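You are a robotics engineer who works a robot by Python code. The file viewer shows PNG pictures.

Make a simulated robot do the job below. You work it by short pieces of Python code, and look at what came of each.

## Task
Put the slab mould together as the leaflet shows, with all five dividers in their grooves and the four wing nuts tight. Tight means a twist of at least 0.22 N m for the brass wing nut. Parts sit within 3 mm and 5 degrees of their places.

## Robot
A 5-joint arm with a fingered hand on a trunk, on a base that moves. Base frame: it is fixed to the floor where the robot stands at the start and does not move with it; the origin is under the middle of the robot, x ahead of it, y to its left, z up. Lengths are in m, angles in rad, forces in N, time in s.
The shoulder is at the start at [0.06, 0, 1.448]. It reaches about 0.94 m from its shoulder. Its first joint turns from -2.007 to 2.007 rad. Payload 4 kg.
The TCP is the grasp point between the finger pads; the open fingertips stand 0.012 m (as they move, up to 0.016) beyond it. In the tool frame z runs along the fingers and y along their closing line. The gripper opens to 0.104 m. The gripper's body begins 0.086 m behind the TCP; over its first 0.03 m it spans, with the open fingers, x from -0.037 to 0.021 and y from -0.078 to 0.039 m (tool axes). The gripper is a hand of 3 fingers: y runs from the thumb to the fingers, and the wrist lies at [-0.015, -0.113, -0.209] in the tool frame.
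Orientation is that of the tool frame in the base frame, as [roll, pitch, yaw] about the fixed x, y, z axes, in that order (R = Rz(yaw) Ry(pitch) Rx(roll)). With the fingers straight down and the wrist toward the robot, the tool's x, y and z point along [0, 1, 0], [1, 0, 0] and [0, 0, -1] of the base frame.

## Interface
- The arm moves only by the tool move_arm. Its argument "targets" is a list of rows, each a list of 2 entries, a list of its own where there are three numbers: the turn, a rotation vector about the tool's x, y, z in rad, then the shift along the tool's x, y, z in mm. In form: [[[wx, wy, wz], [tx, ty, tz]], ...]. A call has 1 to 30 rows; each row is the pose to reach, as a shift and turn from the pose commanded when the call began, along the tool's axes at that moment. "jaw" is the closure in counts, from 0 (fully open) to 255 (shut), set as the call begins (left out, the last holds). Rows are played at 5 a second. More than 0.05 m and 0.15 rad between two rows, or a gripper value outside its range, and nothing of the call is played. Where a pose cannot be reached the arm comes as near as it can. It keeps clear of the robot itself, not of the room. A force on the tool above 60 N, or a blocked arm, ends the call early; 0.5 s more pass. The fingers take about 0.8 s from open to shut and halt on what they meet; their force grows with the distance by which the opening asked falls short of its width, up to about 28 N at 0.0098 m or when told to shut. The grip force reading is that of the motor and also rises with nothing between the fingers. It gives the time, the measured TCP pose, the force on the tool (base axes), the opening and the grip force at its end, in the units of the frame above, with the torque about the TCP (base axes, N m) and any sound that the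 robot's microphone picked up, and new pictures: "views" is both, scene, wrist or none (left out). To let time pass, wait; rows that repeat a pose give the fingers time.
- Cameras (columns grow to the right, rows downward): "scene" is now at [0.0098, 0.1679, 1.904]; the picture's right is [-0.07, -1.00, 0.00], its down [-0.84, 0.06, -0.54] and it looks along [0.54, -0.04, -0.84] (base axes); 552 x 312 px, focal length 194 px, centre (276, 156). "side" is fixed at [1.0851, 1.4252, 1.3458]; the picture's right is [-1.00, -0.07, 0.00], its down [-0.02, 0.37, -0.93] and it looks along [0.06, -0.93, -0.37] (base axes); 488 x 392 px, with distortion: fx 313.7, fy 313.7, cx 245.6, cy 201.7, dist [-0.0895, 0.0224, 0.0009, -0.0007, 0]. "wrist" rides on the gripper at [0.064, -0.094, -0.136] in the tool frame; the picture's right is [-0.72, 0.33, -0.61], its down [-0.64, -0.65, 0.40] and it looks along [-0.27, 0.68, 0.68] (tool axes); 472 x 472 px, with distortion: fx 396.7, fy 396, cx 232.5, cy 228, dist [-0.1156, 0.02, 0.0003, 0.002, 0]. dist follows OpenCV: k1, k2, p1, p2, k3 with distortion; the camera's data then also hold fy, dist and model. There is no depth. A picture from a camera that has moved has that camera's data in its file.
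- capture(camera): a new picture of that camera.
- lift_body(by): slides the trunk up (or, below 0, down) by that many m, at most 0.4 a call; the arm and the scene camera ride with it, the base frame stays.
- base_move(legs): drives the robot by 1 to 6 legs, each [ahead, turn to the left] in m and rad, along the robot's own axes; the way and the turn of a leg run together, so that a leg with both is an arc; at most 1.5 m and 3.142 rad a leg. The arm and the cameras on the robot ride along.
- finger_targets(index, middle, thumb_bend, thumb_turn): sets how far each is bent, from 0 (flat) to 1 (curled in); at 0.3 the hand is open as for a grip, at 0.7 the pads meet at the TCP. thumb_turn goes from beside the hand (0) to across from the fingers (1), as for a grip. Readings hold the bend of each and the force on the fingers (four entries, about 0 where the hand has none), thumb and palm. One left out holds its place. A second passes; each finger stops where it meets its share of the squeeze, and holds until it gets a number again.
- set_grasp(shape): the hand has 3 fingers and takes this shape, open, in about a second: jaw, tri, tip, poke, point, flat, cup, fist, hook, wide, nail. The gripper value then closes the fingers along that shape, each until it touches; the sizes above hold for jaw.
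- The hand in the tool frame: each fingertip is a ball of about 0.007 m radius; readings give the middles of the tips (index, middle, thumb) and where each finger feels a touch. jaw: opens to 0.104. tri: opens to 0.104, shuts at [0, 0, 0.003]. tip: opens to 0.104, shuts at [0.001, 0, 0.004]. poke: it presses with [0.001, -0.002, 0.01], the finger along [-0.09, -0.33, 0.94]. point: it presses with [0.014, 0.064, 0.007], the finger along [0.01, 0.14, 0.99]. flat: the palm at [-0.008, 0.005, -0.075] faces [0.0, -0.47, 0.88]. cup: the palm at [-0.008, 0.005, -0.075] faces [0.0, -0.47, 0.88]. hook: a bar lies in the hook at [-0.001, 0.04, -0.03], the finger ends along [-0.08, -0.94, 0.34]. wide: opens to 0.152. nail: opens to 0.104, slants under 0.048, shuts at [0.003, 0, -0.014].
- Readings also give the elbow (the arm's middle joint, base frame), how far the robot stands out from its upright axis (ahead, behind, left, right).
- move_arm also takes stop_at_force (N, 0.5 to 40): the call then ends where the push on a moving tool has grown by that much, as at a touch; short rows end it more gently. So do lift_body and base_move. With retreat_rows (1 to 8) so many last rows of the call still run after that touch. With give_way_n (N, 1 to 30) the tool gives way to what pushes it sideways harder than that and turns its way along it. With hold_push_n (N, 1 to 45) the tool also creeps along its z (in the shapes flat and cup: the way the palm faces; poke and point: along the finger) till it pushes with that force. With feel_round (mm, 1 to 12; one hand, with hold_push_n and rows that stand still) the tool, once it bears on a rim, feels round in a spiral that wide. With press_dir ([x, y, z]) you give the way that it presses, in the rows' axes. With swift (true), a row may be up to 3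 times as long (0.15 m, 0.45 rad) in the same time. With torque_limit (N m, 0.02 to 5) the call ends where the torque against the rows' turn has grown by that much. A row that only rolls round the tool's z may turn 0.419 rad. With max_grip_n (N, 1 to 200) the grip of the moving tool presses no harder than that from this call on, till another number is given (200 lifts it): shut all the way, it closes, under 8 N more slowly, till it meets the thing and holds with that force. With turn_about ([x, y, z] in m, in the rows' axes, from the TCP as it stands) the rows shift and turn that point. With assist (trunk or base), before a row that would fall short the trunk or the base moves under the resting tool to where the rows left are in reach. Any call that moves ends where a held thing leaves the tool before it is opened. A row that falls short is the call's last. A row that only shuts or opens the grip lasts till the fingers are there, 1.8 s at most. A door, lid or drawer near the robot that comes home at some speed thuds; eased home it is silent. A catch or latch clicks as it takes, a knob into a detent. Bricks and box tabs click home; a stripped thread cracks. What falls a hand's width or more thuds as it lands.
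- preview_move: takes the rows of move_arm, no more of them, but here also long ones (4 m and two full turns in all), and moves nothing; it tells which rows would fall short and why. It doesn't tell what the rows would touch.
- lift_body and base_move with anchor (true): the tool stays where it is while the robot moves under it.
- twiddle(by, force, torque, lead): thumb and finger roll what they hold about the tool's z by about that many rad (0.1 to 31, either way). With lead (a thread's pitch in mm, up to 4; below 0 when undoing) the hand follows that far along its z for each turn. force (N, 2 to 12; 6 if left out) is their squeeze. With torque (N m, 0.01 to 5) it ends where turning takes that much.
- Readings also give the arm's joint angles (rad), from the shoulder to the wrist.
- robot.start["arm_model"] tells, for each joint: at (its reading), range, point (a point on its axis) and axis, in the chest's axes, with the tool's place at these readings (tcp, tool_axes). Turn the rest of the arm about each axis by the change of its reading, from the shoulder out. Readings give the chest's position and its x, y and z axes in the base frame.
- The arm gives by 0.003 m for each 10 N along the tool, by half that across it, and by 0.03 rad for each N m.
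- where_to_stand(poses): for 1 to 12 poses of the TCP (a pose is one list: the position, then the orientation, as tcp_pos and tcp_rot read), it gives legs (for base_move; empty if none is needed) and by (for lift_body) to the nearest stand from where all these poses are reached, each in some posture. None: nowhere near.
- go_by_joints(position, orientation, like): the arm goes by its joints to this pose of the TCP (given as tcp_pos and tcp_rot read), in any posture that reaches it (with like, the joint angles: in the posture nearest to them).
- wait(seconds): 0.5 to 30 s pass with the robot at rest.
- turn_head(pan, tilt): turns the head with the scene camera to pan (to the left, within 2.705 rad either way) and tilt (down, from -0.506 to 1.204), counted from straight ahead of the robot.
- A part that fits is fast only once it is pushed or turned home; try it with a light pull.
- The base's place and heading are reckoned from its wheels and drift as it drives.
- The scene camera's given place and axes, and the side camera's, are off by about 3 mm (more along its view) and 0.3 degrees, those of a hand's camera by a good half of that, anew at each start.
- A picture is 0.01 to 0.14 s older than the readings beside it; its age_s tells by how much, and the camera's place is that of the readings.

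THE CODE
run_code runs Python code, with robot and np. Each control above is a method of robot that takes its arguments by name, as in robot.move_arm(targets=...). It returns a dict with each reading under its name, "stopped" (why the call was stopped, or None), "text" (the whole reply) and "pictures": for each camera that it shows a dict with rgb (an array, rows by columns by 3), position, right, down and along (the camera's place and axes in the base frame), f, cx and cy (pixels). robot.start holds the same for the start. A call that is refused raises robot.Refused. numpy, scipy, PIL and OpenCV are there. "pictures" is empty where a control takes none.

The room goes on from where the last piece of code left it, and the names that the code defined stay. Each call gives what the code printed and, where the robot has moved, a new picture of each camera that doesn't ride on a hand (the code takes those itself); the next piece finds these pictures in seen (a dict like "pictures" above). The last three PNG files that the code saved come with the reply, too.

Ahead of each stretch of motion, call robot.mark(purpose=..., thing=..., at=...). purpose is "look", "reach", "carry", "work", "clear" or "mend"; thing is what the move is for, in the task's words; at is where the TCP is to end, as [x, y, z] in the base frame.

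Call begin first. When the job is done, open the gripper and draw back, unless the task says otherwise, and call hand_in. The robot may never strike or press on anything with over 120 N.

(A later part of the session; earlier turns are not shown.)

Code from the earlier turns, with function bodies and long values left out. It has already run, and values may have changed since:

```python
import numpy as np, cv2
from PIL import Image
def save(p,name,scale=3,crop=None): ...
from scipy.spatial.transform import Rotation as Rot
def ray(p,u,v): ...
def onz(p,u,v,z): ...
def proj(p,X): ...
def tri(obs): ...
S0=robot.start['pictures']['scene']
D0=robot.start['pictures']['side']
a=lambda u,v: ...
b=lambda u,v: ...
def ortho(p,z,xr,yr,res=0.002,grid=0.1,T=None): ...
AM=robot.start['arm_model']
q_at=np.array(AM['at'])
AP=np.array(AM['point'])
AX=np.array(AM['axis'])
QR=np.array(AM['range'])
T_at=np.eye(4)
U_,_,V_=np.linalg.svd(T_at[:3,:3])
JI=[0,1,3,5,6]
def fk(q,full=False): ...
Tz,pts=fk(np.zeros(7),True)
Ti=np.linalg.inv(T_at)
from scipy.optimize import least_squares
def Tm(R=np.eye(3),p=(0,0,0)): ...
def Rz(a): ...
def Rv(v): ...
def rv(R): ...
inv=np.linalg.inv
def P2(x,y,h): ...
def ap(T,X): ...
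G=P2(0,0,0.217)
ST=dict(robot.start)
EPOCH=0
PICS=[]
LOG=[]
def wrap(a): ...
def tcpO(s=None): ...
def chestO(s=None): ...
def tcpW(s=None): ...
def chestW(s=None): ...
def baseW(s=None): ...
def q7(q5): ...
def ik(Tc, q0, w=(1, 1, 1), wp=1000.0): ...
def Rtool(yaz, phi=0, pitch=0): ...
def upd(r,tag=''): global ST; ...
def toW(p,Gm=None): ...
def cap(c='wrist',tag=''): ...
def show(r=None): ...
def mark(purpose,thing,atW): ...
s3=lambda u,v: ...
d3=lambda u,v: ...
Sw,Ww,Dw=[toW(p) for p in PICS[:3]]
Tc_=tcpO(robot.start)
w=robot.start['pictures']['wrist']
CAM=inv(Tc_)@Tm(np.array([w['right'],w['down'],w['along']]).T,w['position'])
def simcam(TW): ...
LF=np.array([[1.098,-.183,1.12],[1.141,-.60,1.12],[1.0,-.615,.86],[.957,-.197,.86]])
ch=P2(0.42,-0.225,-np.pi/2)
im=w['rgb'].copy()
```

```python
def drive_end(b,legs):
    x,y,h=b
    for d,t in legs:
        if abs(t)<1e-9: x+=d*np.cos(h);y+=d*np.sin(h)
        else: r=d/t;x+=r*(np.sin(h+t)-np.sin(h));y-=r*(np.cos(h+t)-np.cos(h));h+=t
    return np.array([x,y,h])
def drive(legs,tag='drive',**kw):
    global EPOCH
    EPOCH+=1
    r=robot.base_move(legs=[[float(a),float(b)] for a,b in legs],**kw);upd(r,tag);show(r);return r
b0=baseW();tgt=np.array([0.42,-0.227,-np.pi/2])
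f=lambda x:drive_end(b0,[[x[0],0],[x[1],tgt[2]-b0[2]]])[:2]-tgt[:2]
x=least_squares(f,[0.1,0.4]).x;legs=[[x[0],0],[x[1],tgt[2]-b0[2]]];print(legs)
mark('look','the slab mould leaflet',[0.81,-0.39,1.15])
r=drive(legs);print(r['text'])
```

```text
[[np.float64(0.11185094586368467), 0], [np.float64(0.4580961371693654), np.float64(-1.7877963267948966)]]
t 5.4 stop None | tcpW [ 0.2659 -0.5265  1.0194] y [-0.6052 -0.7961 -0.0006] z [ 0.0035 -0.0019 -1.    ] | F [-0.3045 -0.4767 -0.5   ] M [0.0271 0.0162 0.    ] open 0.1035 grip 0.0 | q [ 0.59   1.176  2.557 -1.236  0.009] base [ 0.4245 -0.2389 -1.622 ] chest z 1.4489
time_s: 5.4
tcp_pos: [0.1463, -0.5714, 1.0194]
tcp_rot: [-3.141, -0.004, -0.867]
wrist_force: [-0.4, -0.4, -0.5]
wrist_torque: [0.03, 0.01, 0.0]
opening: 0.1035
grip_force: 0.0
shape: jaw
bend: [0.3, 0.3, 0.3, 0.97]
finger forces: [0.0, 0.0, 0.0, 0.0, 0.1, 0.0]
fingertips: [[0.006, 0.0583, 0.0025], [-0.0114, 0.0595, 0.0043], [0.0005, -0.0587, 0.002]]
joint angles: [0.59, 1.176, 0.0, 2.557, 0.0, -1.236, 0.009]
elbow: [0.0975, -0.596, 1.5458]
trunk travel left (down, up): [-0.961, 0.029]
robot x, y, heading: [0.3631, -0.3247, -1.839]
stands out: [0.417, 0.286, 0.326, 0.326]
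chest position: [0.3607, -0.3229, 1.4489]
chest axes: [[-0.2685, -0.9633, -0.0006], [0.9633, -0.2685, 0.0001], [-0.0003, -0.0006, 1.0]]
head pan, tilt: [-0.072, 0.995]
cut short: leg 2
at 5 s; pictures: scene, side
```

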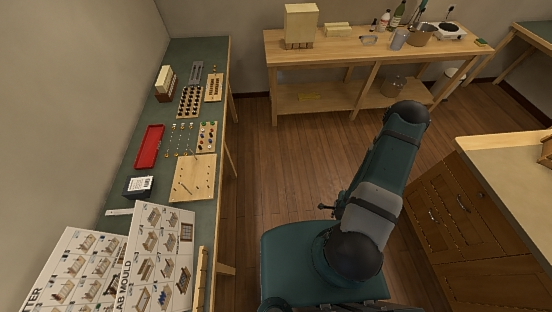

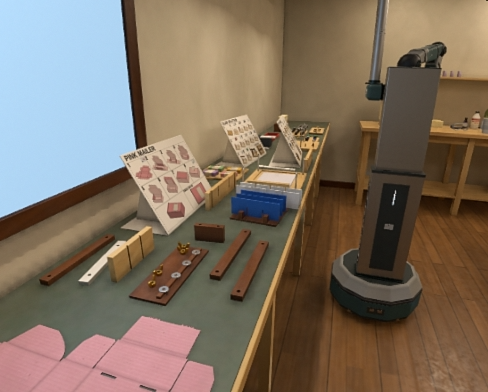

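```python
def chestO(s=None):
    s=s or ST; a=np.array(s['chest axes']); h=np.arctan2(a[0,1]-a[1,0],a[0,0]+a[1,1]); return Tm(Rz(h),s['chest position'])
def chestK(s=None):
    # chest pose (W) that makes the model agree with the read TCP pose
    s=s or ST; T=tcpW(s); C=T@inv(fk(np.array(s['joint angles'])));h=np.arctan2(C[1,0]-C[0,1],C[0,0]+C[1,1])
    R=Rz(h);return Tm(R,T[:3,3]-R@fk(np.array(s['joint angles']))[:3,3])
print(chestW()[:3,3],chestK()[:3,3],rv(chestW()[:3,:3]),rv(chestK()[:3,:3]))
def ik3(pc,th,ro,q0):
    f=lambda x:fk(q7([x[0],x[1],x[2],th-x[1]-x[2],ro]))[:3,3]-pc
    r=least_squares(f,np.array(q0)[[0,1,3]],xtol=1e-12,ftol=1e-12);x=r.x
    return q7([x[0],x[1],x[2],th-x[1]-x[2],ro]),np.linalg.norm(r.fun)
def plan(wps,v=0.04,wv=0.11,cyl=False,rnd=0.04,w=(1,1,1),ease=True,C=None,q0=None,vend=None):
    # wps: TCP poses in W; returns joint rows along a rounded path
    C=chestK() if C is None else C;Ci=inv(C);q=np.array(ST['joint angles']) if q0 is None else q0
    def key(q):
        p=fk(q)[:3,3]
        if cyl: p=np.array([np.hypot(p[0]-.06,p[1]),np.arctan2(p[1],p[0]-.06)*0.4,p[2]])
        return np.r_[p,(q[1]+q[3]+q[5])*v/wv,q[6]*v/wv]
    K=[key(q)];qs=q
    for T in wps:
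        if np.ndim(T)==1: qs=np.array(T)
        else:
            Tc=Ci@T;g=qs.copy();
            best=None
            for g0 in (qs,q7([np.clip(-np.arctan2(Tc[1,3],Tc[0,3]-.06),-1.9,1.9),1.0,1.8,-0.6,qs[6]])):
                c=ik(Tc,g0,w); 
                if best is None or c[1]*100+np.linalg.norm(c[2])<best[1]*100+np.linalg.norm(best[2])-1e-4: best=c
            qs,e,er=best
            if e>5e-4: raise Exception('out of reach %s %s'%(e,qs))
        K.append(key(qs))
    K=np.array(K);pts=[K[0]]
    for i in range(1,len(K)-1):
        a,b=K[i-1]-K[i],K[i+1]-K[i];la,lb=np.linalg.norm(a),np.linalg.norm(b);r_=min(rnd,la/2,lb/2)
        if r_<1e-5: pts.append(K[i]);continue
        A,B=K[i]+a/la*r_,K[i]+b/lb*r_
        for t in np.linspace(0,1,9): pts.append((1-t)**2*A+2*t*(1-t)*K[i]+t*t*B)
    pts.append(K[-1]);pts=np.array(pts);s=np.r_[0,np.cumsum(np.linalg.norm(np.diff(pts,axis=0),axis=1))];L=s[-1]
    sc=1
    while True:
        vv=v*sc;st=[];n=max(1,int(np.ceil(L/vv)))
        if ease and L>vv*0.8:
            while True:
                i=np.arange(n);st=np.minimum(1,np.minimum((i+1)/2.5,(n-i)/3.5))
                if st.sum()*vv>=L:break
                n+=1
        else: st=np.ones(n)
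        ss=np.cumsum(st)/st.sum()*L;Q=[];qq=q
        for x in ss:
            k=np.array([np.interp(x,s,pts[:,j]) for j in range(5)]);p=k[:3]
            if cyl: p=np.array([.06+p[0]*np.cos(p[1]/.4),p[0]*np.sin(p[1]/.4),p[2]])
            qq,e=ik3(p,k[3]*wv/v,k[4]*wv/v,qq)
            if e>1e-3 or np.any(qq[JI]<QR[JI,0]-2e-3) or np.any(qq[JI]>QR[JI,1]+2e-3): raise Exception('path leaves the range %s %s'%(e,qq))
            Q.append(qq)
        Ts=[fk(x) for x in [q]+Q]
        dm=max(max(np.linalg.norm(A[:3,3]-B[:3,3])/0.047,np.linalg.norm(rv(A[:3,:3].T@B[:3,:3]))/0.14) for A,B in zip(Ts[:-1],Ts[1:]))
        if dm<=1:break
        sc*=0.98/dm
    return [q]+Q
def rows_of(Q):
    T0i=inv(fk(Q[0]));out=[]
    for q in Q[1:]:
        D=T0i@fk(q);out.append([[float(x) for x in rv(D[:3,:3])],[float(x*1000) for x in D[:3,3]]])
    return out
def play(Q,tag='',views='wrist',quiet=False,**kw):
    i=0
    while i<len(Q)-1:
        seg=Q[i:i+31];last=i+30>=len(Q)-1
        k=dict(kw)
        if last and views: k['views']=views
        r=robot.move_arm(targets=rows_of(seg),**k);upd(r,tag);i+=30
        if r['stopped']:break
    if not quiet: show(r)
    extra=[l for l in r['text'].split('\n') if l.split(':')[0] not in robot.start and l.strip()]
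    if extra: print('   >>',extra)
    return r
def radial(p,pitch=0,C=None):
    C=chestK() if C is None else C;sh=ap(C,[.06,0,0]);d=np.array(p[:2])-sh[:2]
    az=np.arctan2(d[1],d[0])-np.arcsin(0.0151/np.linalg.norm(d));return Tm(Rtool(az,0,pitch),p)
Q=plan([radial([0.80,-0.41,1.15])],cyl=True,v=0.047,wv=0.14);print(len(Q),Q[-1])
print(robot.preview_move(targets=rows_of(Q))['text'])
mark('look','the slab mould leaflet',[0.80,-0.41,1.15])
r=upd(robot.turn_head(pan=1.95,tilt=1.1),'head');save(r['pictures']['scene'],'b.png',3)
r=play(Q,'leaflet1');save(PICS[-1],'a.png',3)
```

```text
[ 0.4218 -0.2377  1.4489] [ 0.4211 -0.2378  1.4479] [-0.     -0.     -1.6256] [-0.     -0.     -1.6235]
Traceback (most recent call last):
  File "code8", line 80, in <module>
    Q=plan([radial([0.80,-0.41,1.15])],cyl=True,v=0.047,wv=0.14);print(len(Q),Q[-1])
  File "code8", line 53, in plan
    if e>1e-3 or np.any(qq[JI]<QR[JI,0]-2e-3) or np.any(qq[JI]>QR[JI,1]+2e-3): raise Exception('path leaves the range %s %s'%(e,qq))
                                                                               ^^^^^^^^^^^^^^^^^^^^^^^^^^^^^^^^^^^^^^^^^^^^^^^^^^^^^
Exception: path leaves the range 1.8192361202624419e-10 [ 0.2313  1.0437  0.      2.5694  0.     -1.1163  0.0073]
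at 5 s; pictures: none, as the robot has not moved
```

```python
sh=ap(chestK(),[.06,0,0]);print(sh)
az=-1.55;Q=plan([radial([sh[0]+.34*np.cos(az),sh[1]+.34*np.sin(az),1.06]),radial([0.80,-0.42,1.15])],cyl=True,v=0.047,wv=0.14,rnd=0.15);print(len(Q),Q[-1])
print(robot.preview_move(targets=rows_of(Q))['text'])
mark('look','the slab mould leaflet',[0.80,-0.42,1.15])
r=upd(robot.turn_head(pan=1.95,tilt=1.1),'head');save(r['pictures']['scene'],'b.png',3)
r=play(Q,'leaflet1');save(PICS[-1],'a.png',3)
```

```text
[ 0.418  -0.2977  1.4479]
20 [-1.2762  0.5889  0.      2.4664  0.     -0.5595 -0.    ]
every row is in reach
fingertips at the last pose, as now bent (base frame): [[0.743, -0.609, 1.146], [0.735, -0.623, 1.145], [0.641, -0.551, 1.147]]
t 12.1 stop None | tcpW [ 0.8008 -0.4201  1.1491] y [ 0.9394 -0.3427  0.0006] z [ 0.0009  0.0007 -1.    ] | F [-0.5529  0.1853 -0.5   ] M [ 0.0162 -0.0271 -0.02  ] open 0.1035 grip 0.0 | q [-1.276  0.588  2.466 -0.559 -0.002] base [ 0.4245 -0.2389 -1.622 ] chest z 1.4476
   >> ["joints allow a turn about the tool's z of: [0.0, 0.0]"]
at 12 s; pictures: scene, side, b.png, a.png
```

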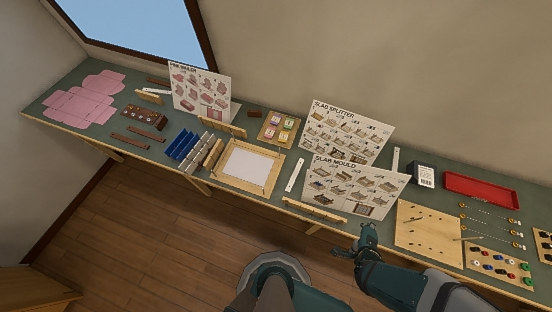

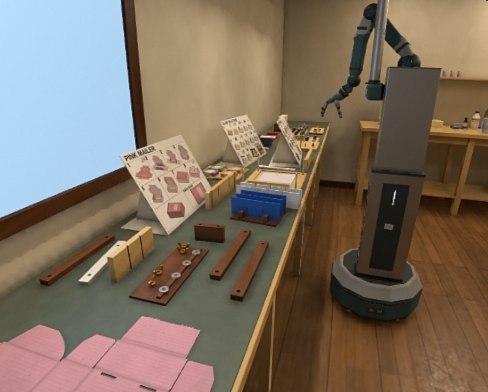

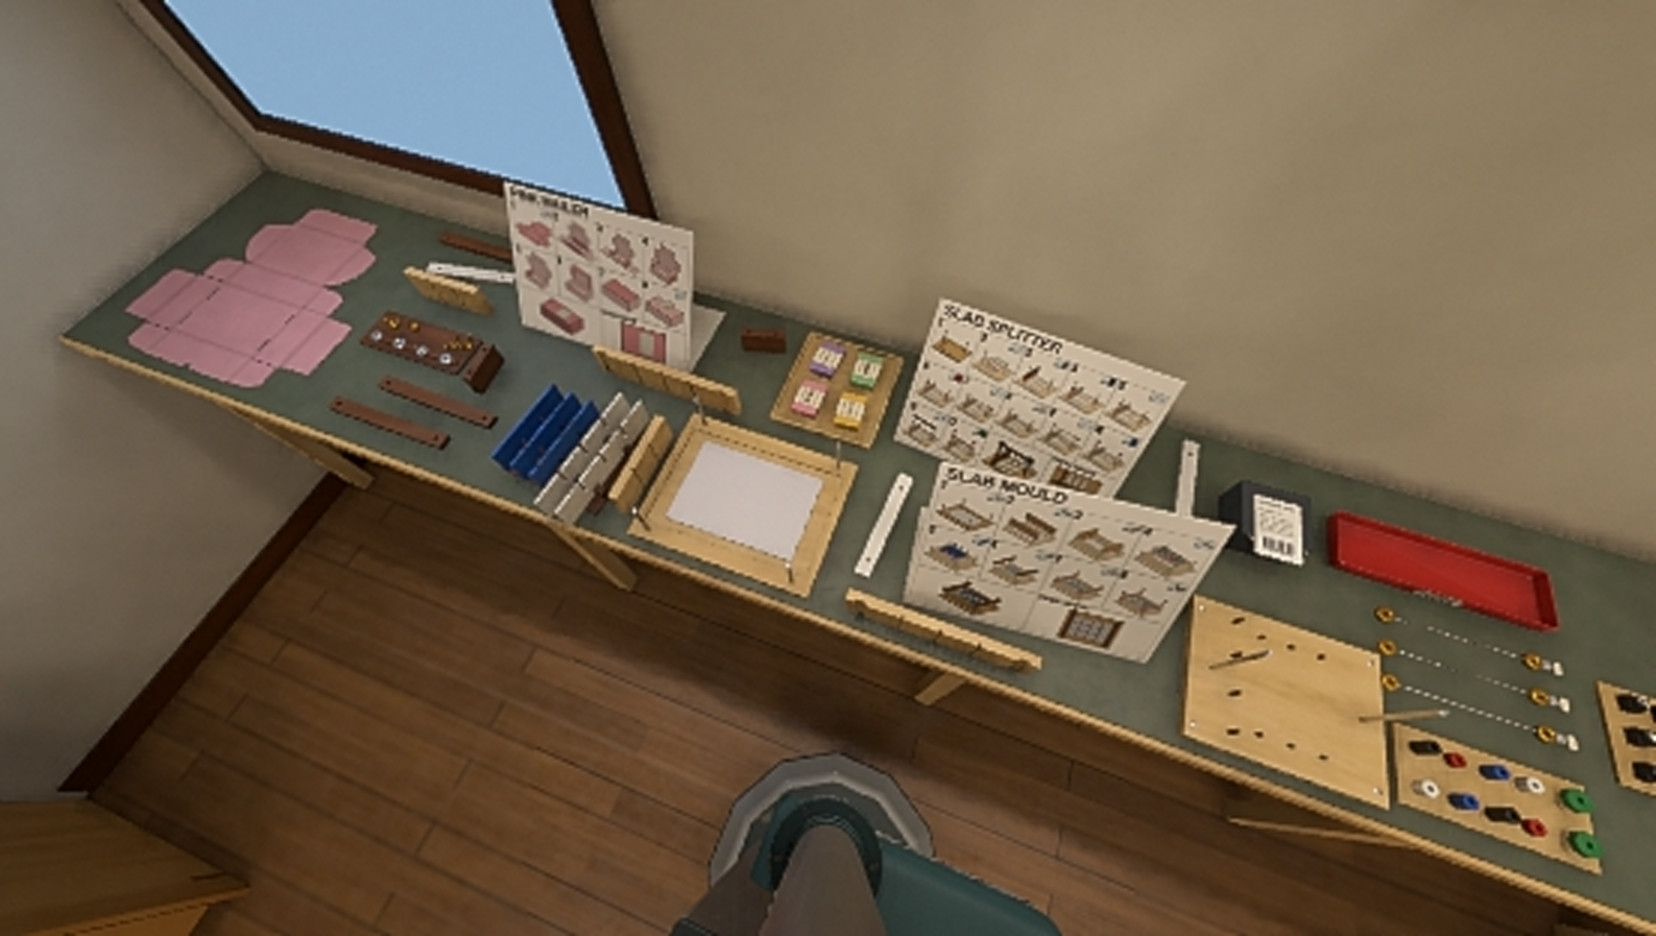

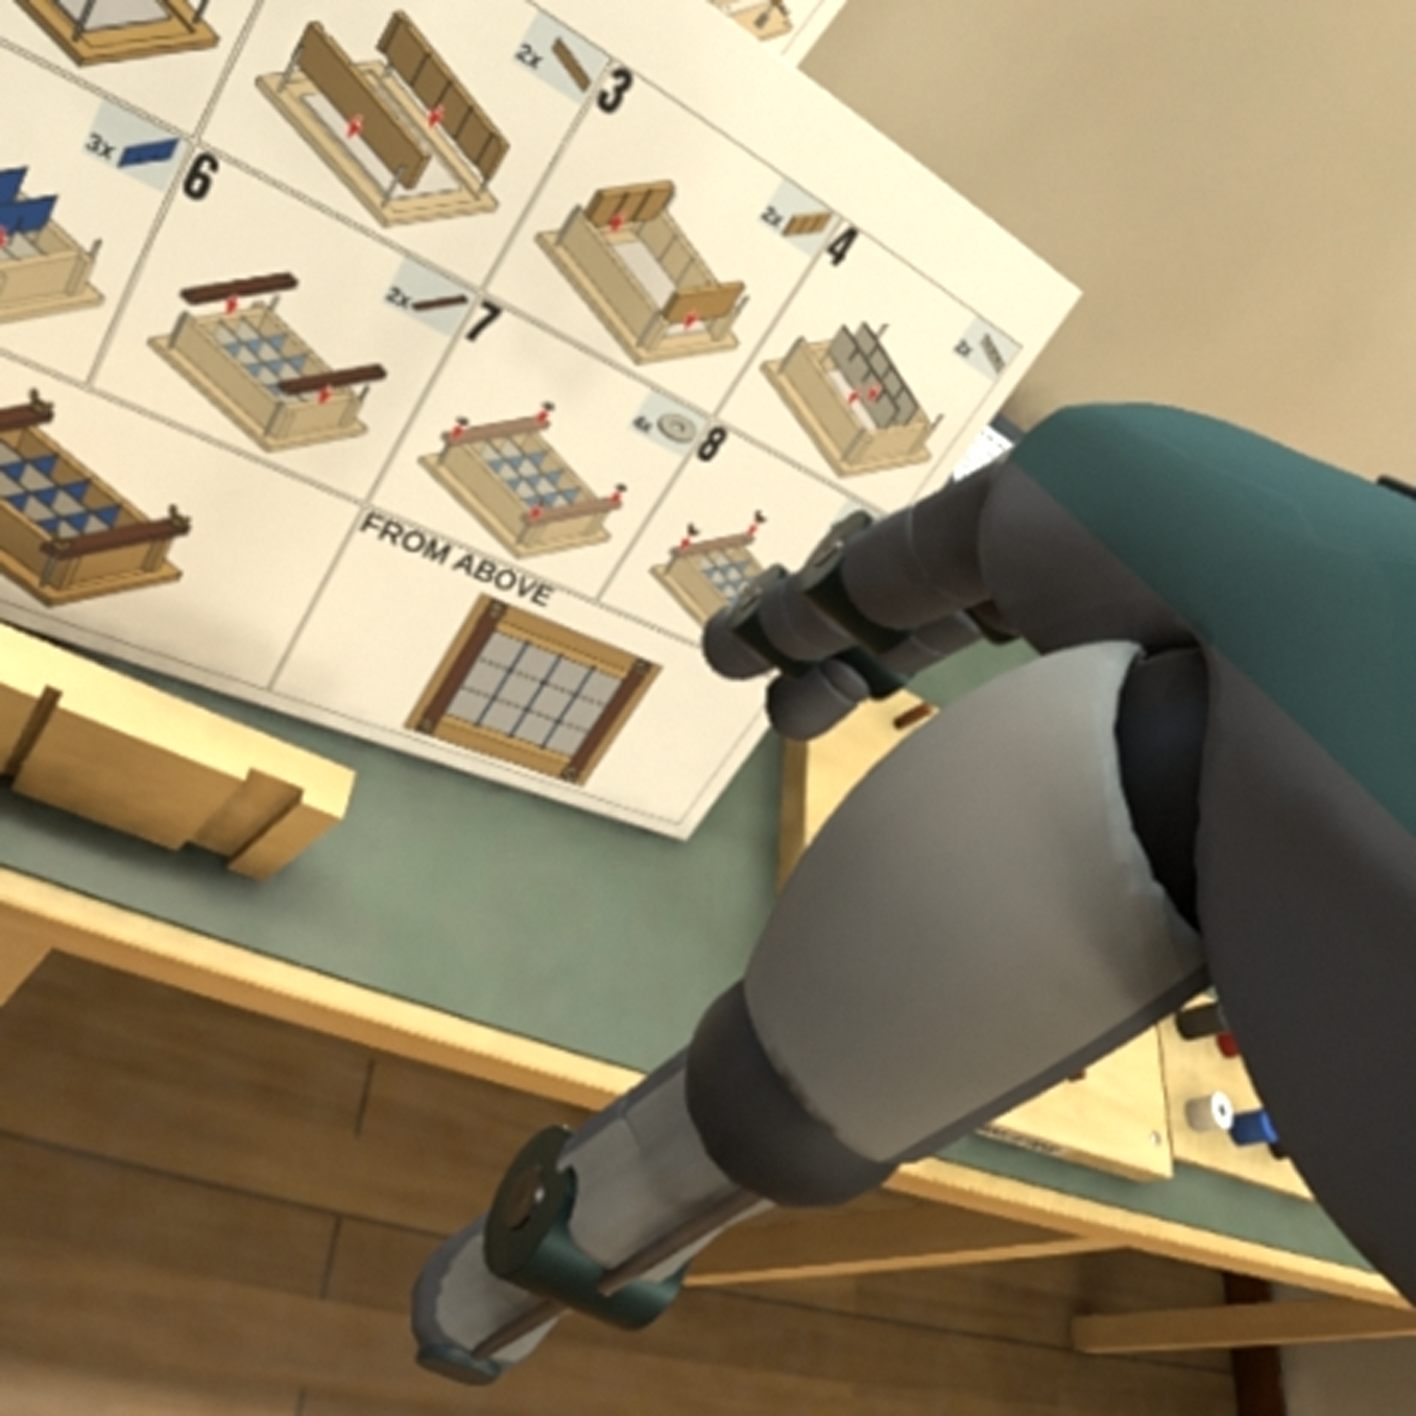

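```python
sh=ap(chestK(),[.06,0,0]);print(sh)
T=radial([0.80,-0.275,1.13],0.03)
print(proj(simcam(T),LF),proj(simcam(T),[[0.92,-0.108,0.855],[0.92,-0.108,0.93],[0.92,-0.437,0.93]]))
Q=plan([T]);print(len(Q),Q[-1])
mark('reach','long wall (first)',[0.80,-0.275,1.13])
r=play(Q,'leaflet2');save(PICS[-1],'a.png',3)
```

```text
[ 0.419  -0.2961  1.4466]
[[251.6476   9.7432]
 [480.2428 253.8539]
 [321.425  389.8597]
 [ 75.3059 225.9642]] [[-12.2155 194.8488]
 [  3.2002 155.4856]
 [254.4416 361.6952]]
7 [-1.6432  0.6611  0.      2.5188  0.     -0.7141 -0.    ]
t 13.9 stop None | tcpW [ 0.8    -0.2755  1.1305] y [0.9996 0.0121 0.0256] z [ 0.0256  0.0033 -0.9997] | F [ 0.01   -0.5098 -0.1   ] M [ 0.0022 -0.0098  0.01  ] open 0.1035 grip 0.1 | q [-1.642  0.66   2.517 -0.707  0.005] base [ 0.4245 -0.2389 -1.622 ] chest z 1.4476
   >> ["joints allow a turn about the tool's z of: [0.0, 0.0]"]
at 14 s; pictures: scene, side, a.png
```

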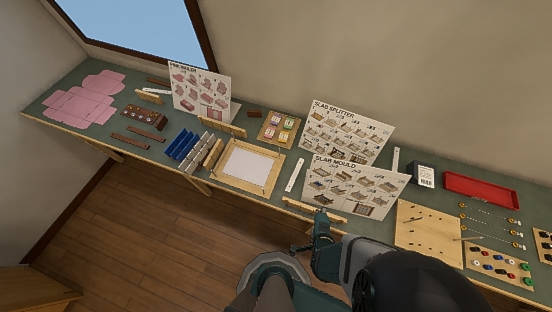

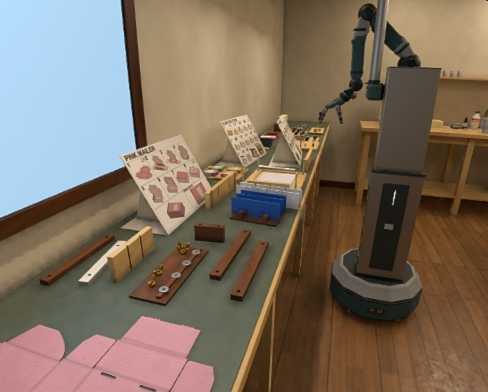

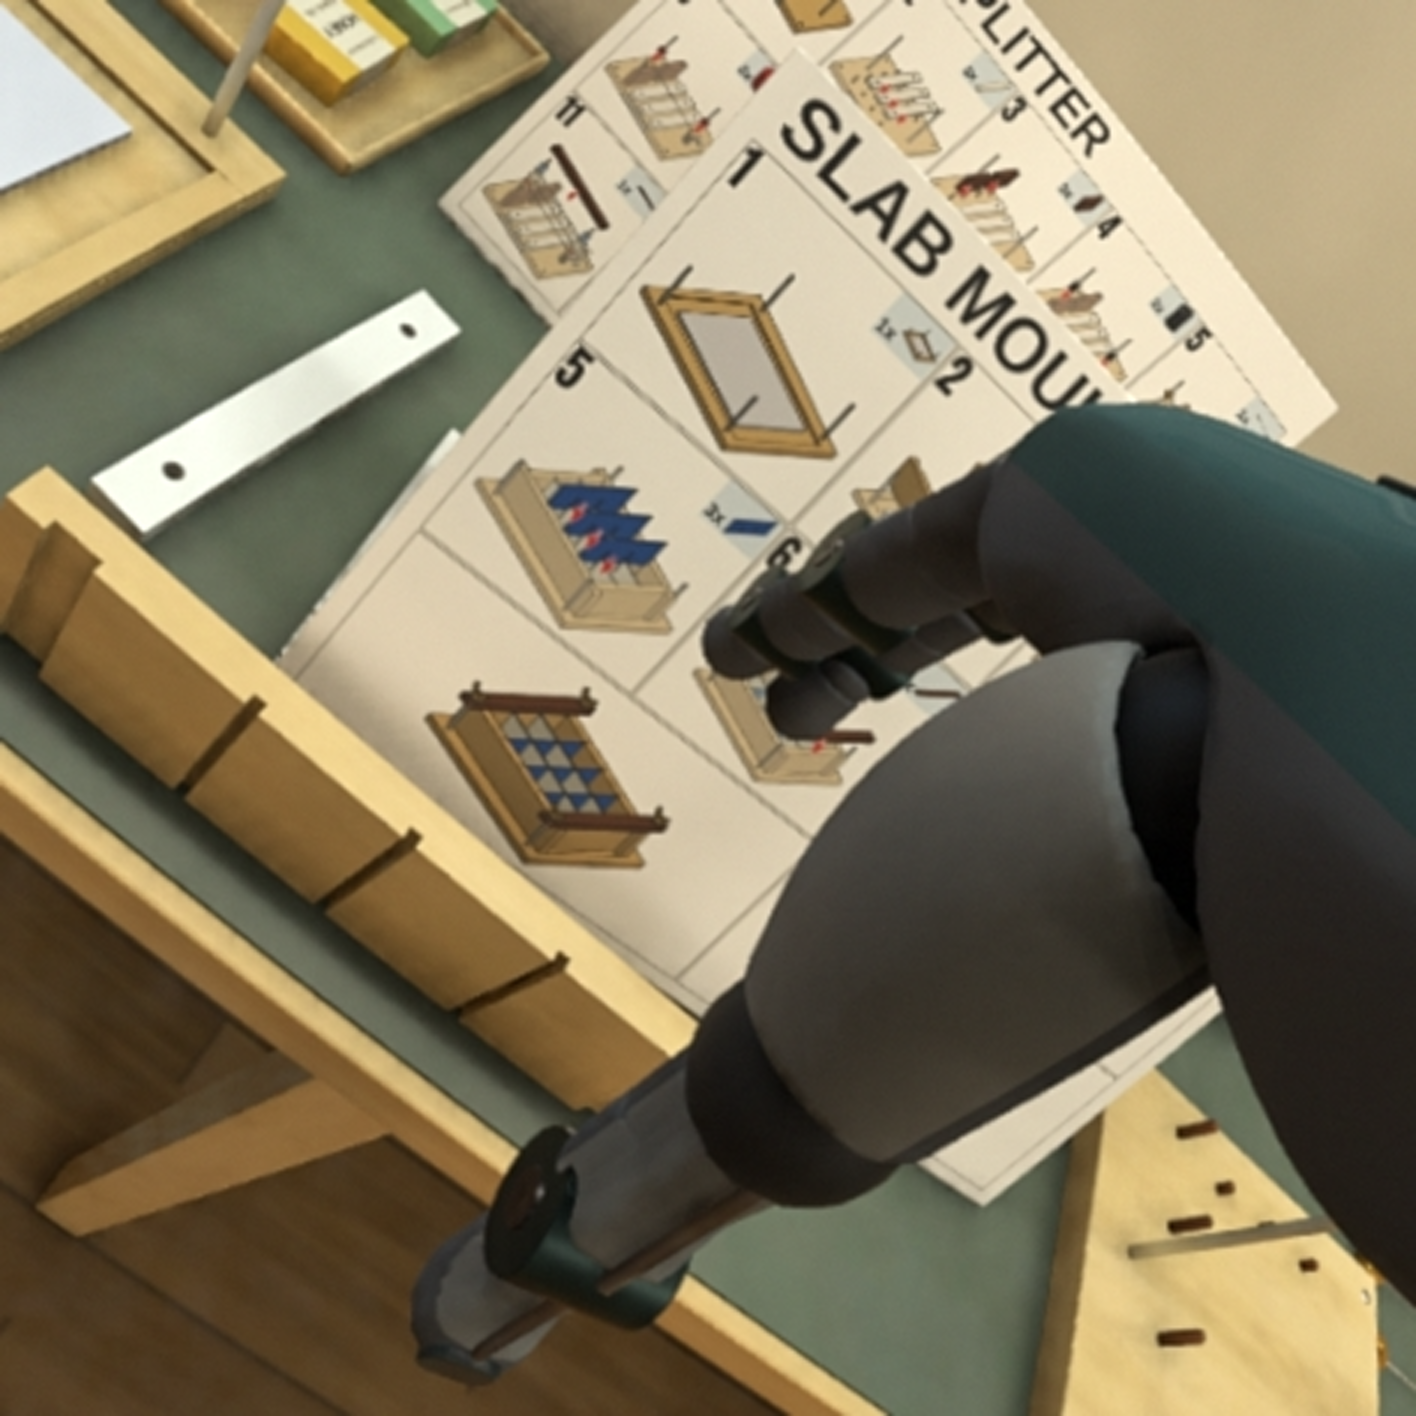

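```python
L1=[p for p in PICS if p['tag']=='leaflet1'][-1];L2=PICS[-1]
p=cap();print(np.abs(p['rgb'].astype(int)-L2['rgb']).mean(),p['position']-L2['position'],p['along']-L2['along'])
def rotcrop(im,c,ang,sz,sc):
    M=cv2.getRotationMatrix2D(c,ang,sc);M[:,2]+=np.array(sz)/2-np.array(c)
    return cv2.warpAffine(im,M,sz,flags=cv2.INTER_LANCZOS4)
Image.fromarray(rotcrop(L1['rgb'],(180,130),28,(1800,1200),5)).save('a.png')
Image.fromarray(rotcrop(L2['rgb'],(230,170),45,(1100,1300),5)).save('b.png')
s=cap('scene');d=cap('side')
A=cv2.resize(s['rgb'][75:205,125:295],None,fx=7,fy=7,interpolation=cv2.INTER_LANCZOS4);B=cv2.resize(d['rgb'][140:270,180:320],None,fx=7,fy=7,interpolation=cv2.INTER_LANCZOS4)
Image.fromarray(np.hstack([A,B])).save('c.png')
```

```text
15.809793342430336 [0. 0. 0.] [0. 0. 0.]
at 14 s; pictures: a.png, b.png
```

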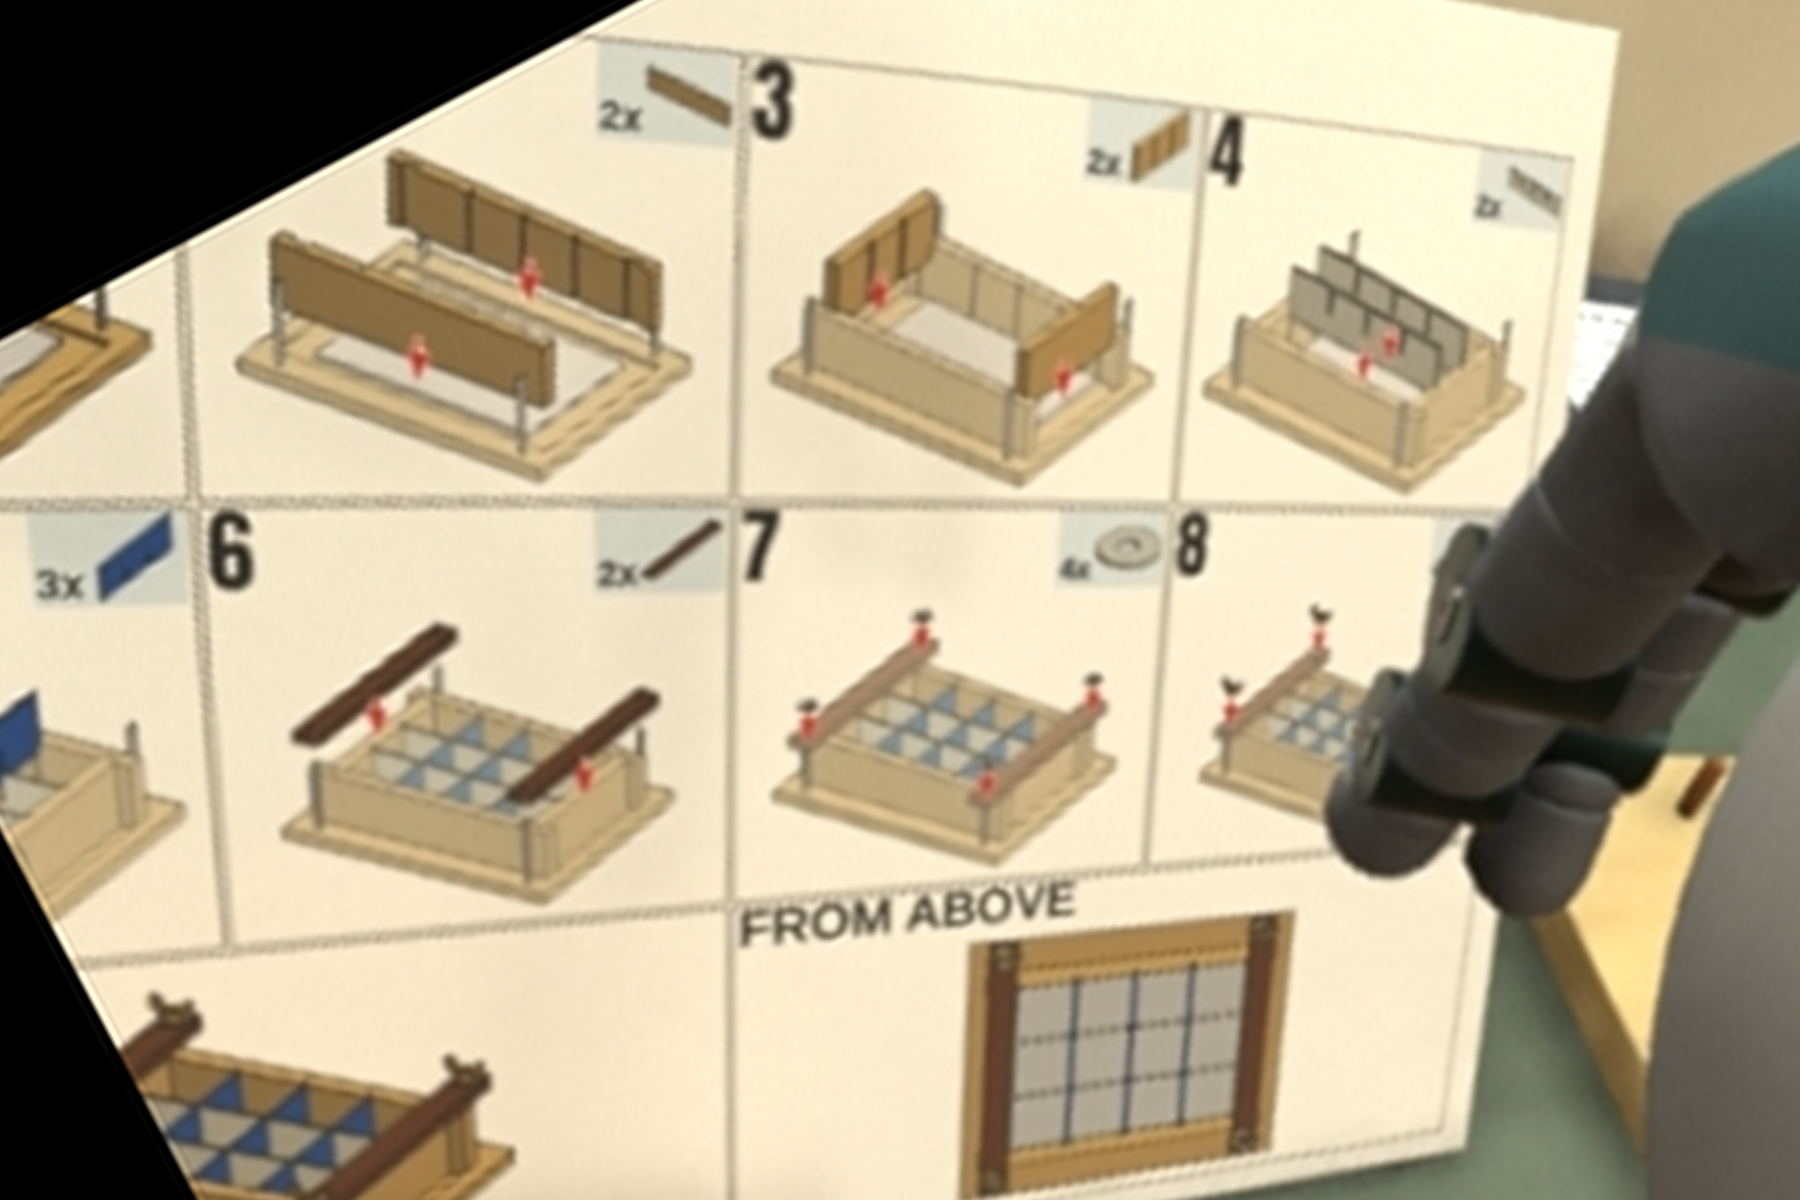

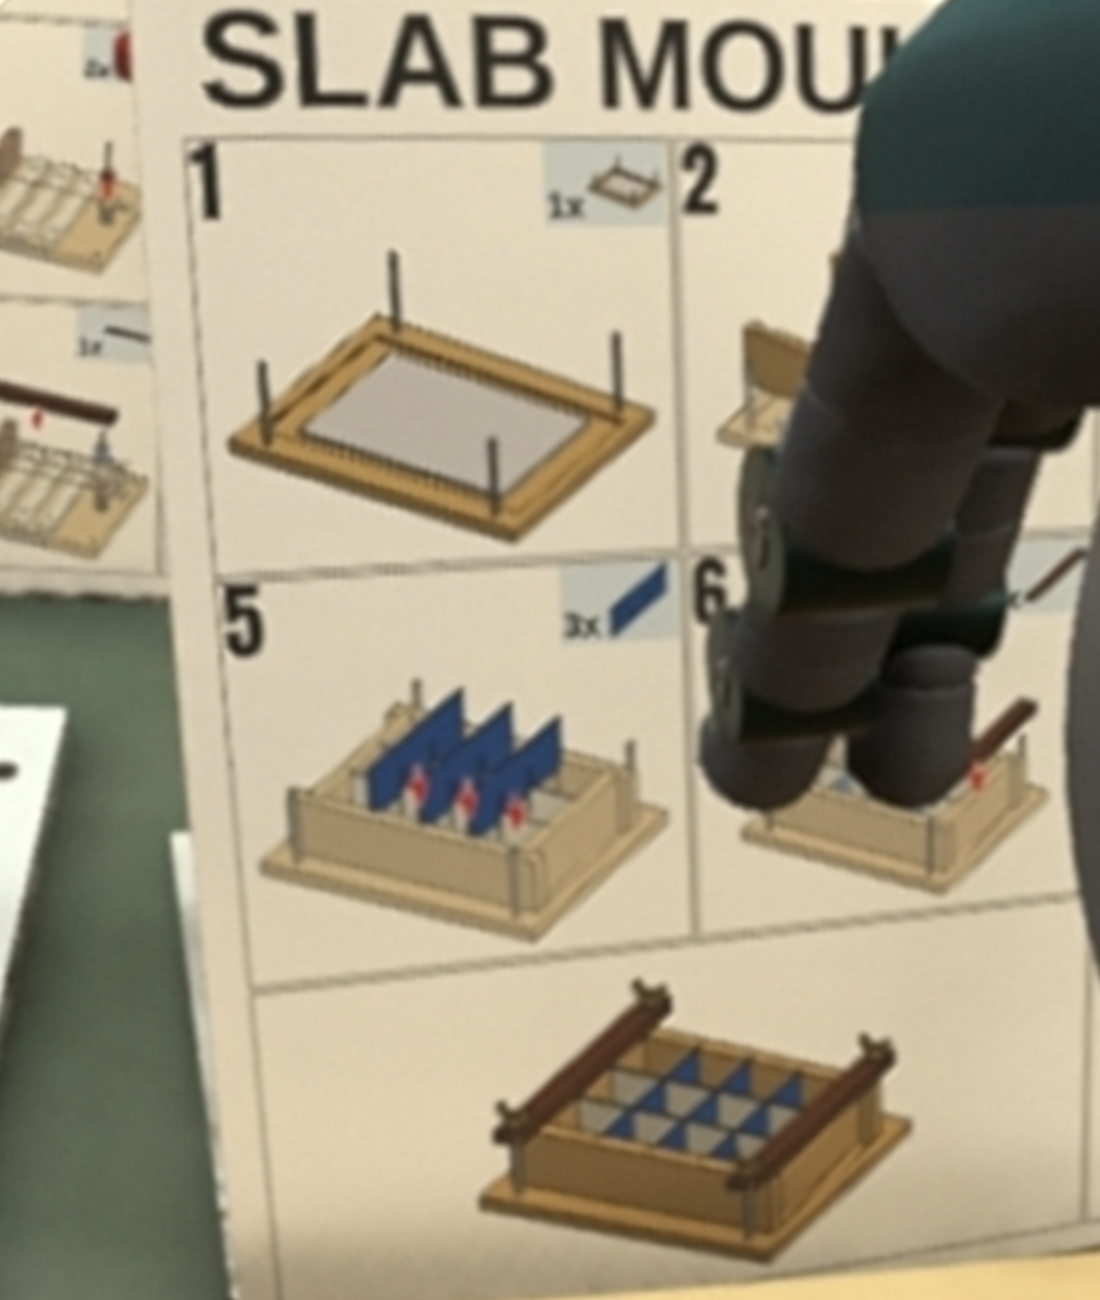

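View /workdir/runs/start0/c.png

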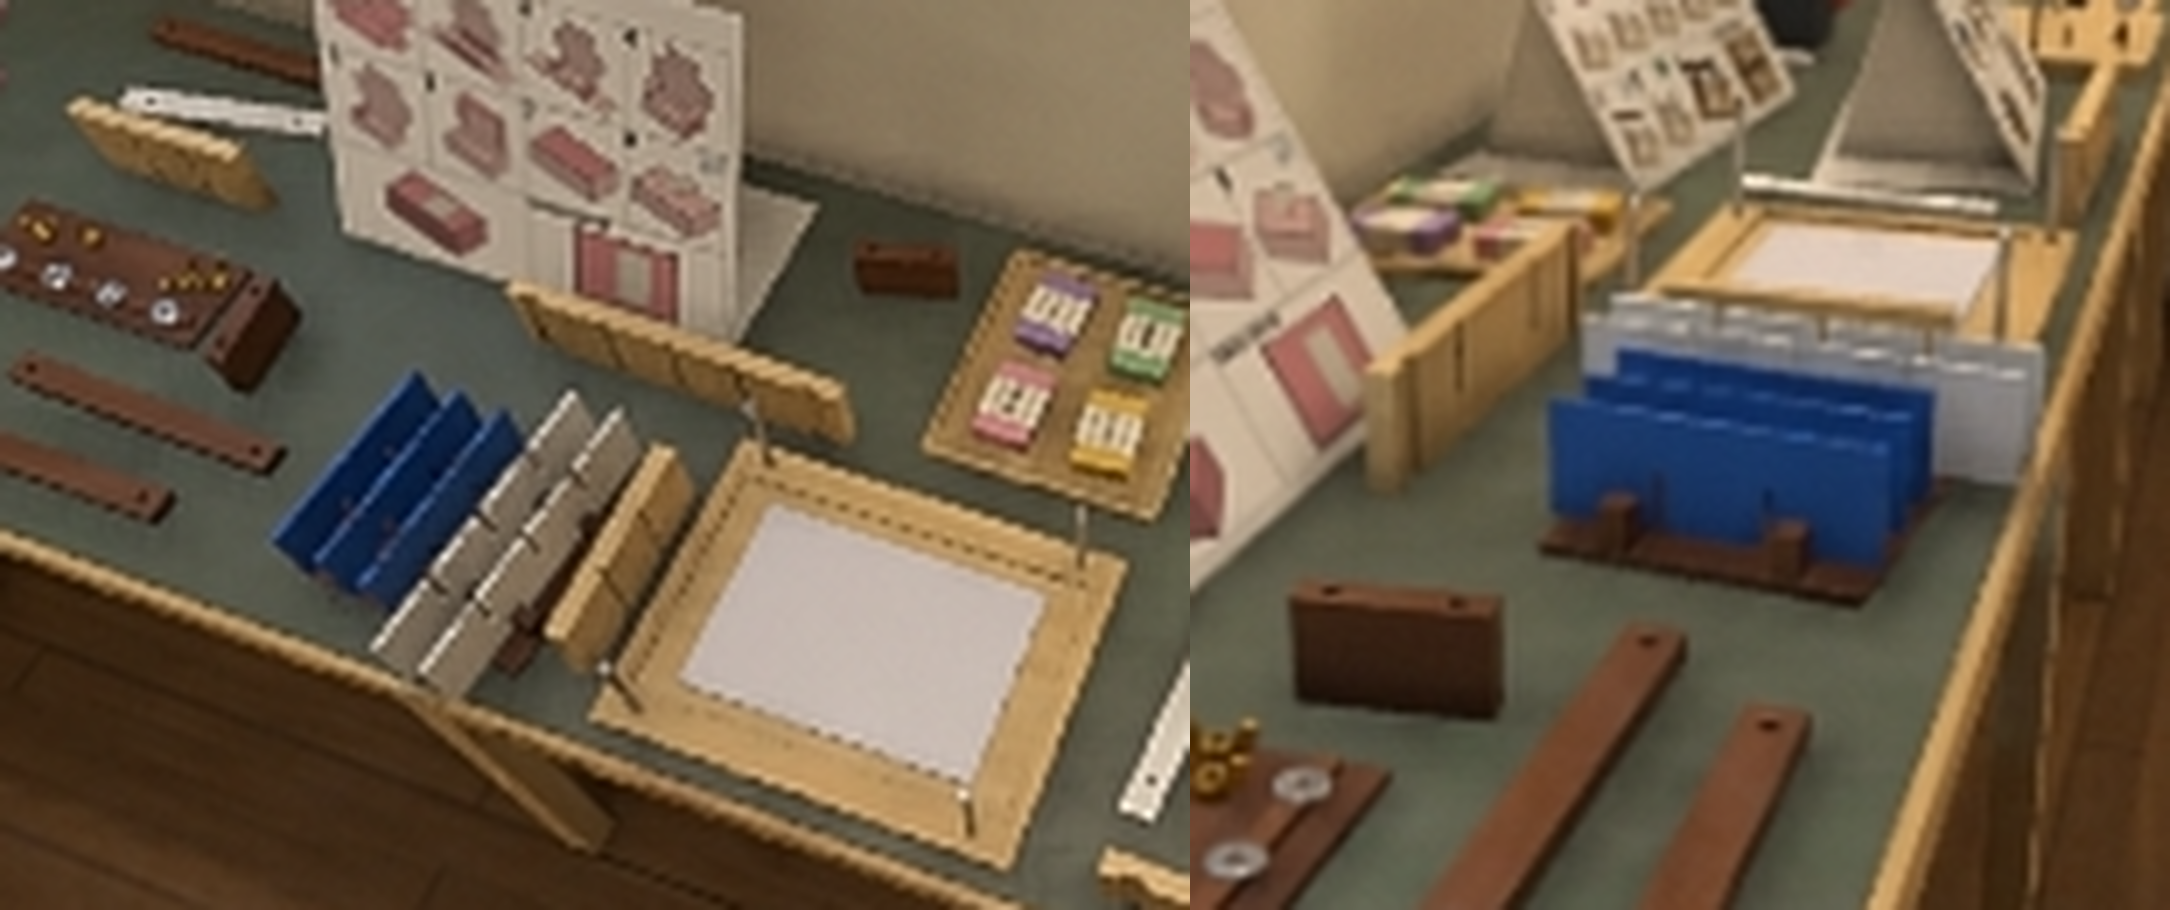

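```python
from scipy.ndimage import map_coordinates,gaussian_filter
HANDPOLY=np.array([(472,150),(385,130),(350,131),(330,146),(275,167),(243,192),(230,212),(235,230),(252,232),(255,248),(280,255),(255,290),(244,325),(226,345),(188,370),(168,380),(157,402),(134,425),(134,460),(160,468),(200,445),(228,442),(235,410),(275,406),(300,392),(400,335),(405,365),(440,420),(472,445)])
def handmask(poly=HANDPOLY,d=3):
    m=np.zeros((472,472),np.uint8);cv2.fillPoly(m,[poly.astype(np.int32)],1);return cv2.dilate(m,np.ones((2*d+1,2*d+1),np.uint8))>0
def draw(p,segs,sc=3,col=(255,0,0),im=None,crop=None,pts=None):
    if im is None: im=cv2.resize(p['rgb'],None,fx=sc,fy=sc,interpolation=cv2.INTER_CUBIC)
    for s in segs:
        A,B=np.array(s[0],float),np.array(s[1],float);X=A+np.linspace(0,1,25)[:,None]*(B-A)
        dd=X-p['position'];ok=dd@p['along']>0.68*np.linalg.norm(dd,axis=1)*(1 if 'dist' in p else 0.3)
        if ok.sum()<2: continue
        uv=(proj(p,X[ok])+.5)*sc-.5;cv2.polylines(im,[(uv*16).astype(np.int32)],False,col,1,cv2.LINE_AA,4)
    if pts is not None:
        for x in pts: cv2.circle(im,tuple((((x+.5)*sc-.5)*16).astype(int)),16,(0,255,255),-1,cv2.LINE_AA,4)
    if crop: im=im[crop[1]*sc:crop[3]*sc,crop[0]*sc:crop[2]*sc]
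    return im
def find_edges(p,segs,rng=3,step=5,mask=None,thr=4):
    # returns rows (segment index, t, measured u, v, normal u, v, strength); a segment may carry a polarity or 'dark' (thin dark line)
    if 'sm' not in p: p['sm']=gaussian_filter(p['rgb'].astype(np.float32),(0.6,0.6,0))
    im=p['sm'];H,Wd=im.shape[:2];out=[];o=np.arange(-rng-1,rng+1.01,0.25)
    for i,s in enumerate(segs):
        A,B=np.array(s[0],float),np.array(s[1],float);kind=s[2] if len(s)>2 else None
        tt=np.linspace(0,1,200);X=A+tt[:,None]*(B-A);dd=X-p['position'];ok=dd@p['along']>0.68*np.linalg.norm(dd,axis=1)*(1 if 'dist' in p else 0.3)
        if ok.sum()<3: continue
        tt=tt[ok];uv=proj(p,X[ok]);L=np.r_[0,np.cumsum(np.linalg.norm(np.diff(uv,axis=0),axis=1))]
        if L[-1]<5: continue
        n=max(1,int((L[-1]-4)/step));
        for l in (2+(np.arange(n)+.5)*(L[-1]-4)/n):
            t=np.interp(l,L,tt);c,c2=proj(p,[A+t*(B-A),A+(t+1e-3)*(B-A)]);d=(c2-c)/np.linalg.norm(c2-c);nn=np.array([-d[1],d[0]])
            if not(rng+2<c[0]<Wd-rng-3 and rng+2<c[1]<H-rng-3): continue
            if mask is not None and mask[int(c[1]),int(c[0])]: continue
            pr=0
            for k in(-1.2,0,1.2):
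                xy=c+k*d+o[:,None]*nn;pr=pr+np.stack([map_coordinates(im[...,ch],[xy[:,1],xy[:,0]],order=1,mode='nearest') for ch in range(3)],1)/3
            if kind=='dark': g=pr.mean(1);g=(g.max()-g)[4:-4]
            elif kind=='light': g=pr.mean(1);g=(g-g.min())[4:-4]
            else:
                dv=(pr[6:-2]-pr[2:-6]);g=np.linalg.norm(dv,axis=1)/np.sqrt(3)
                if kind in(1,-1): g=g*(np.sign(dv.sum(1))==kind)
            oo=o[4:-4];j=np.argmax(g*np.exp(-0.5*(oo/(rng*1.2))**2))
            while 0<j<len(g)-1 and max(g[j-1],g[j+1])>g[j]: j+=1 if g[j+1]>g[j-1] else -1
            if j==0 or j==len(g)-1 or g[j]<thr: continue
            a,b=j,j
            while a>0 and g[a-1]>0.6*g[j] and g[a-1]<=g[a]:a-=1
            while b<len(g)-1 and g[b+1]>0.6*g[j] and g[b+1]<=g[b]:b+=1
            wv=g[a:b+1]-0.6*g[j];off=(wv*oo[a:b+1]).sum()/wv.sum()
            m=c+off*nn;out.append([i,t,m[0],m[1],nn[0],nn[1],g[j]])
    return np.array(out).reshape(-1,7)
def edge_res(p,segs,E):
    if len(E)==0: return np.zeros(0)
    A=np.array([s[0] for s in segs],float)[E[:,0].astype(int)];B=np.array([s[1] for s in segs],float)[E[:,0].astype(int)]
    uv=proj(p,A+E[:,1:2]*(B-A));return ((uv-E[:,2:4])*E[:,4:6]).sum(1)
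def fit(model,x0,free,prior=None,rngs=(4,2.5,1.5,1.5),step=5,verbose=True,thr=4):
    # model(x dict) -> list of (picture, segments, mask)
    x=dict(x0);prior=prior or {}
    for rng in rngs:
        Es=[find_edges(p,s,rng,step,m,thr) for p,s,m in model(x)]
        def f(z):
            y=dict(x);y.update(zip(free,z));r=[edge_res(p,s,E) for (p,s,m),E in zip(model(y),Es)]
            return np.concatenate(r+[np.array([(y[k]-v[0])/v[1]*0.5 for k,v in prior.items()])])
        npr=len(prior)
        def loss(z):
            c=0.35**2;rho=np.stack([c*np.log1p(z/c),1/(1+z/c),-1/c/(1+z/c)**2*0])
            if npr: rho[0,-npr:]=z[-npr:];rho[1,-npr:]=1
            return rho
        r=least_squares(f,[x[k] for k in free],loss=loss,x_scale=1e-3,diff_step=None,max_nfev=25);x.update(zip(free,r.x))
    J=r.jac;sd=np.sqrt(np.diag(np.linalg.pinv(J.T@J)))*0.5
    res=r.fun[:len(r.fun)-len(prior)]
    if verbose: print('n',[len(E) for E in Es],'median |res| %.2f px'%np.median(np.abs(res)),' '.join('%s=%.4f(%.4f)'%(k,x[k],s) for k,s in zip(free,sd)))
    return x,Es
def tsegs(T,segs): return [(ap(T,s[0]),ap(T,s[1]))+tuple(s[2:]) for s in segs]
c3=lambda p,u,v:(toW(p),(u+.5)/3-.5,(v+.5)/3-.5)
print('groove3 top',tri([c3(L1,55,688),c3(L2,562,955)]),'bottom',tri([c3(L1,8,785),c3(L2,458,1012)]))
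print('leaflet corner',tri([c3(L1,686,838),c3(L2,984,1203)]))
for z in (0.925,):
    print([onz(*c3(L2,u,v),z) for u,v in[(50,467),(5,497),(258,697),(413,831),(562,955)]],[onz(*c3(L1,u,v),z) for u,v in[(353,773),(343,820),(300,790),(252,770)]])
```

```text
groove3 top (array([ 0.9114, -0.3425,  0.929 ]), [0.0007, 0.0007]) bottom (array([ 0.9071, -0.3431,  0.8567]), [0.0001, 0.0001])
leaflet corner (array([ 0.9853, -0.6267,  0.8644]), [0.0005, 0.0005])
[array([ 0.9339, -0.1125,  0.925 ]), array([ 0.9146, -0.1115,  0.925 ]), array([ 0.9176, -0.2099,  0.925 ]), array([ 0.915 , -0.2766,  0.925 ]), array([ 0.9131, -0.3441,  0.925 ])] [array([ 0.9238, -0.4412,  0.925 ]), array([ 0.9059, -0.4417,  0.925 ]), array([ 0.9109, -0.4249,  0.925 ]), array([ 0.9116, -0.4078,  0.925 ])]
at 14 s; pictures: none, as the robot has not moved
```

```python
HM=handmask()
# long wall frame: origin at the bottom middle; x toward the plain (back) face, y along the wall, z up; grooves on the -x face
def lw_segs(x,cam=None):
    L,t,h,gp,gw,gd,e0,e1=[x[k] for k in('L','t','h','gp','gw','gd','e0','e1')];a=L/2;b=t/2;S=[]
    cuts=[-a,-e1,-e0,-gp-gw/2,-gp+gw/2,-gw/2,gw/2,gp-gw/2,gp+gw/2,e0,e1,a]
    S.append(([b,-a,h],[b,a,h]))
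    for i in range(0,12,2):
        S.append(([-b,cuts[i],h],[-b,cuts[i+1],h]));S.append(([-b,cuts[i],0],[-b,cuts[i+1],0]))
    for s in(-1,1):
        S.append(([-b,s*a,h],[b,s*a,h]));S.append(([-b,s*a,0],[-b,s*a,h]))
        S.append(([-b+gd,s*e0,h],[-b+gd,s*e1,h]));S.append(([-b,s*e0,0],[-b,s*e0,h]));S.append(([-b,s*e1,0],[-b,s*e1,h]))
    for y in(-gp,0,gp): S.append(([-b,y,0],[-b,y,h],'dark'))
    return S
def poseof(x,pre=''): return Tm(Rz(x[pre+'yaw'])@Rv([x.get(pre+'rx',0),x.get(pre+'ry',0),0]),[x[pre+'u'],x[pre+'v'],x[pre+'z']])
LW=dict(L=0.328,t=0.018,h=0.073,gp=0.066,gw=0.004,gd=0.006,e0=0.130,e1=0.148)
x0=dict(LW,u=0.918,v=-0.2765,z=0.856,yaw=-0.03,du=0,dv=0,dz=0)
L1w,L2w=toW(L1),toW(L2)
def model(x):
    s=tsegs(poseof(x),lw_segs(x));return [(L1w,s,HM),(L2w,s,HM)]
x,Es=fit(model,x0,['u','v','z','yaw','L','t','h','gp','gd','e0','e1'],rngs=(5,3,2,1.5))
M=model(x)
Image.fromarray(np.hstack([draw(M[0][0],M[0][1],4,crop=(0,180,160,460),pts=Es[0][:,2:4]),draw(M[1][0],M[1][1],4,crop=(0,130,260,410),pts=Es[1][:,2:4])])).save('a.png')
```

```text
n [76, 169] median |res| 0.07 px u=0.9208(0.0005) v=-0.2766(0.0001) z=0.8472(0.0011) yaw=-0.0274(0.0006) L=0.3303(0.0008) t=0.0186(0.0001) h=0.0766(0.0003) gp=0.0657(0.0002) gd=0.0052(0.0002) e0=0.1305(0.0003) e1=0.1503(0.0003)
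at 14 s; pictures: a.png
```

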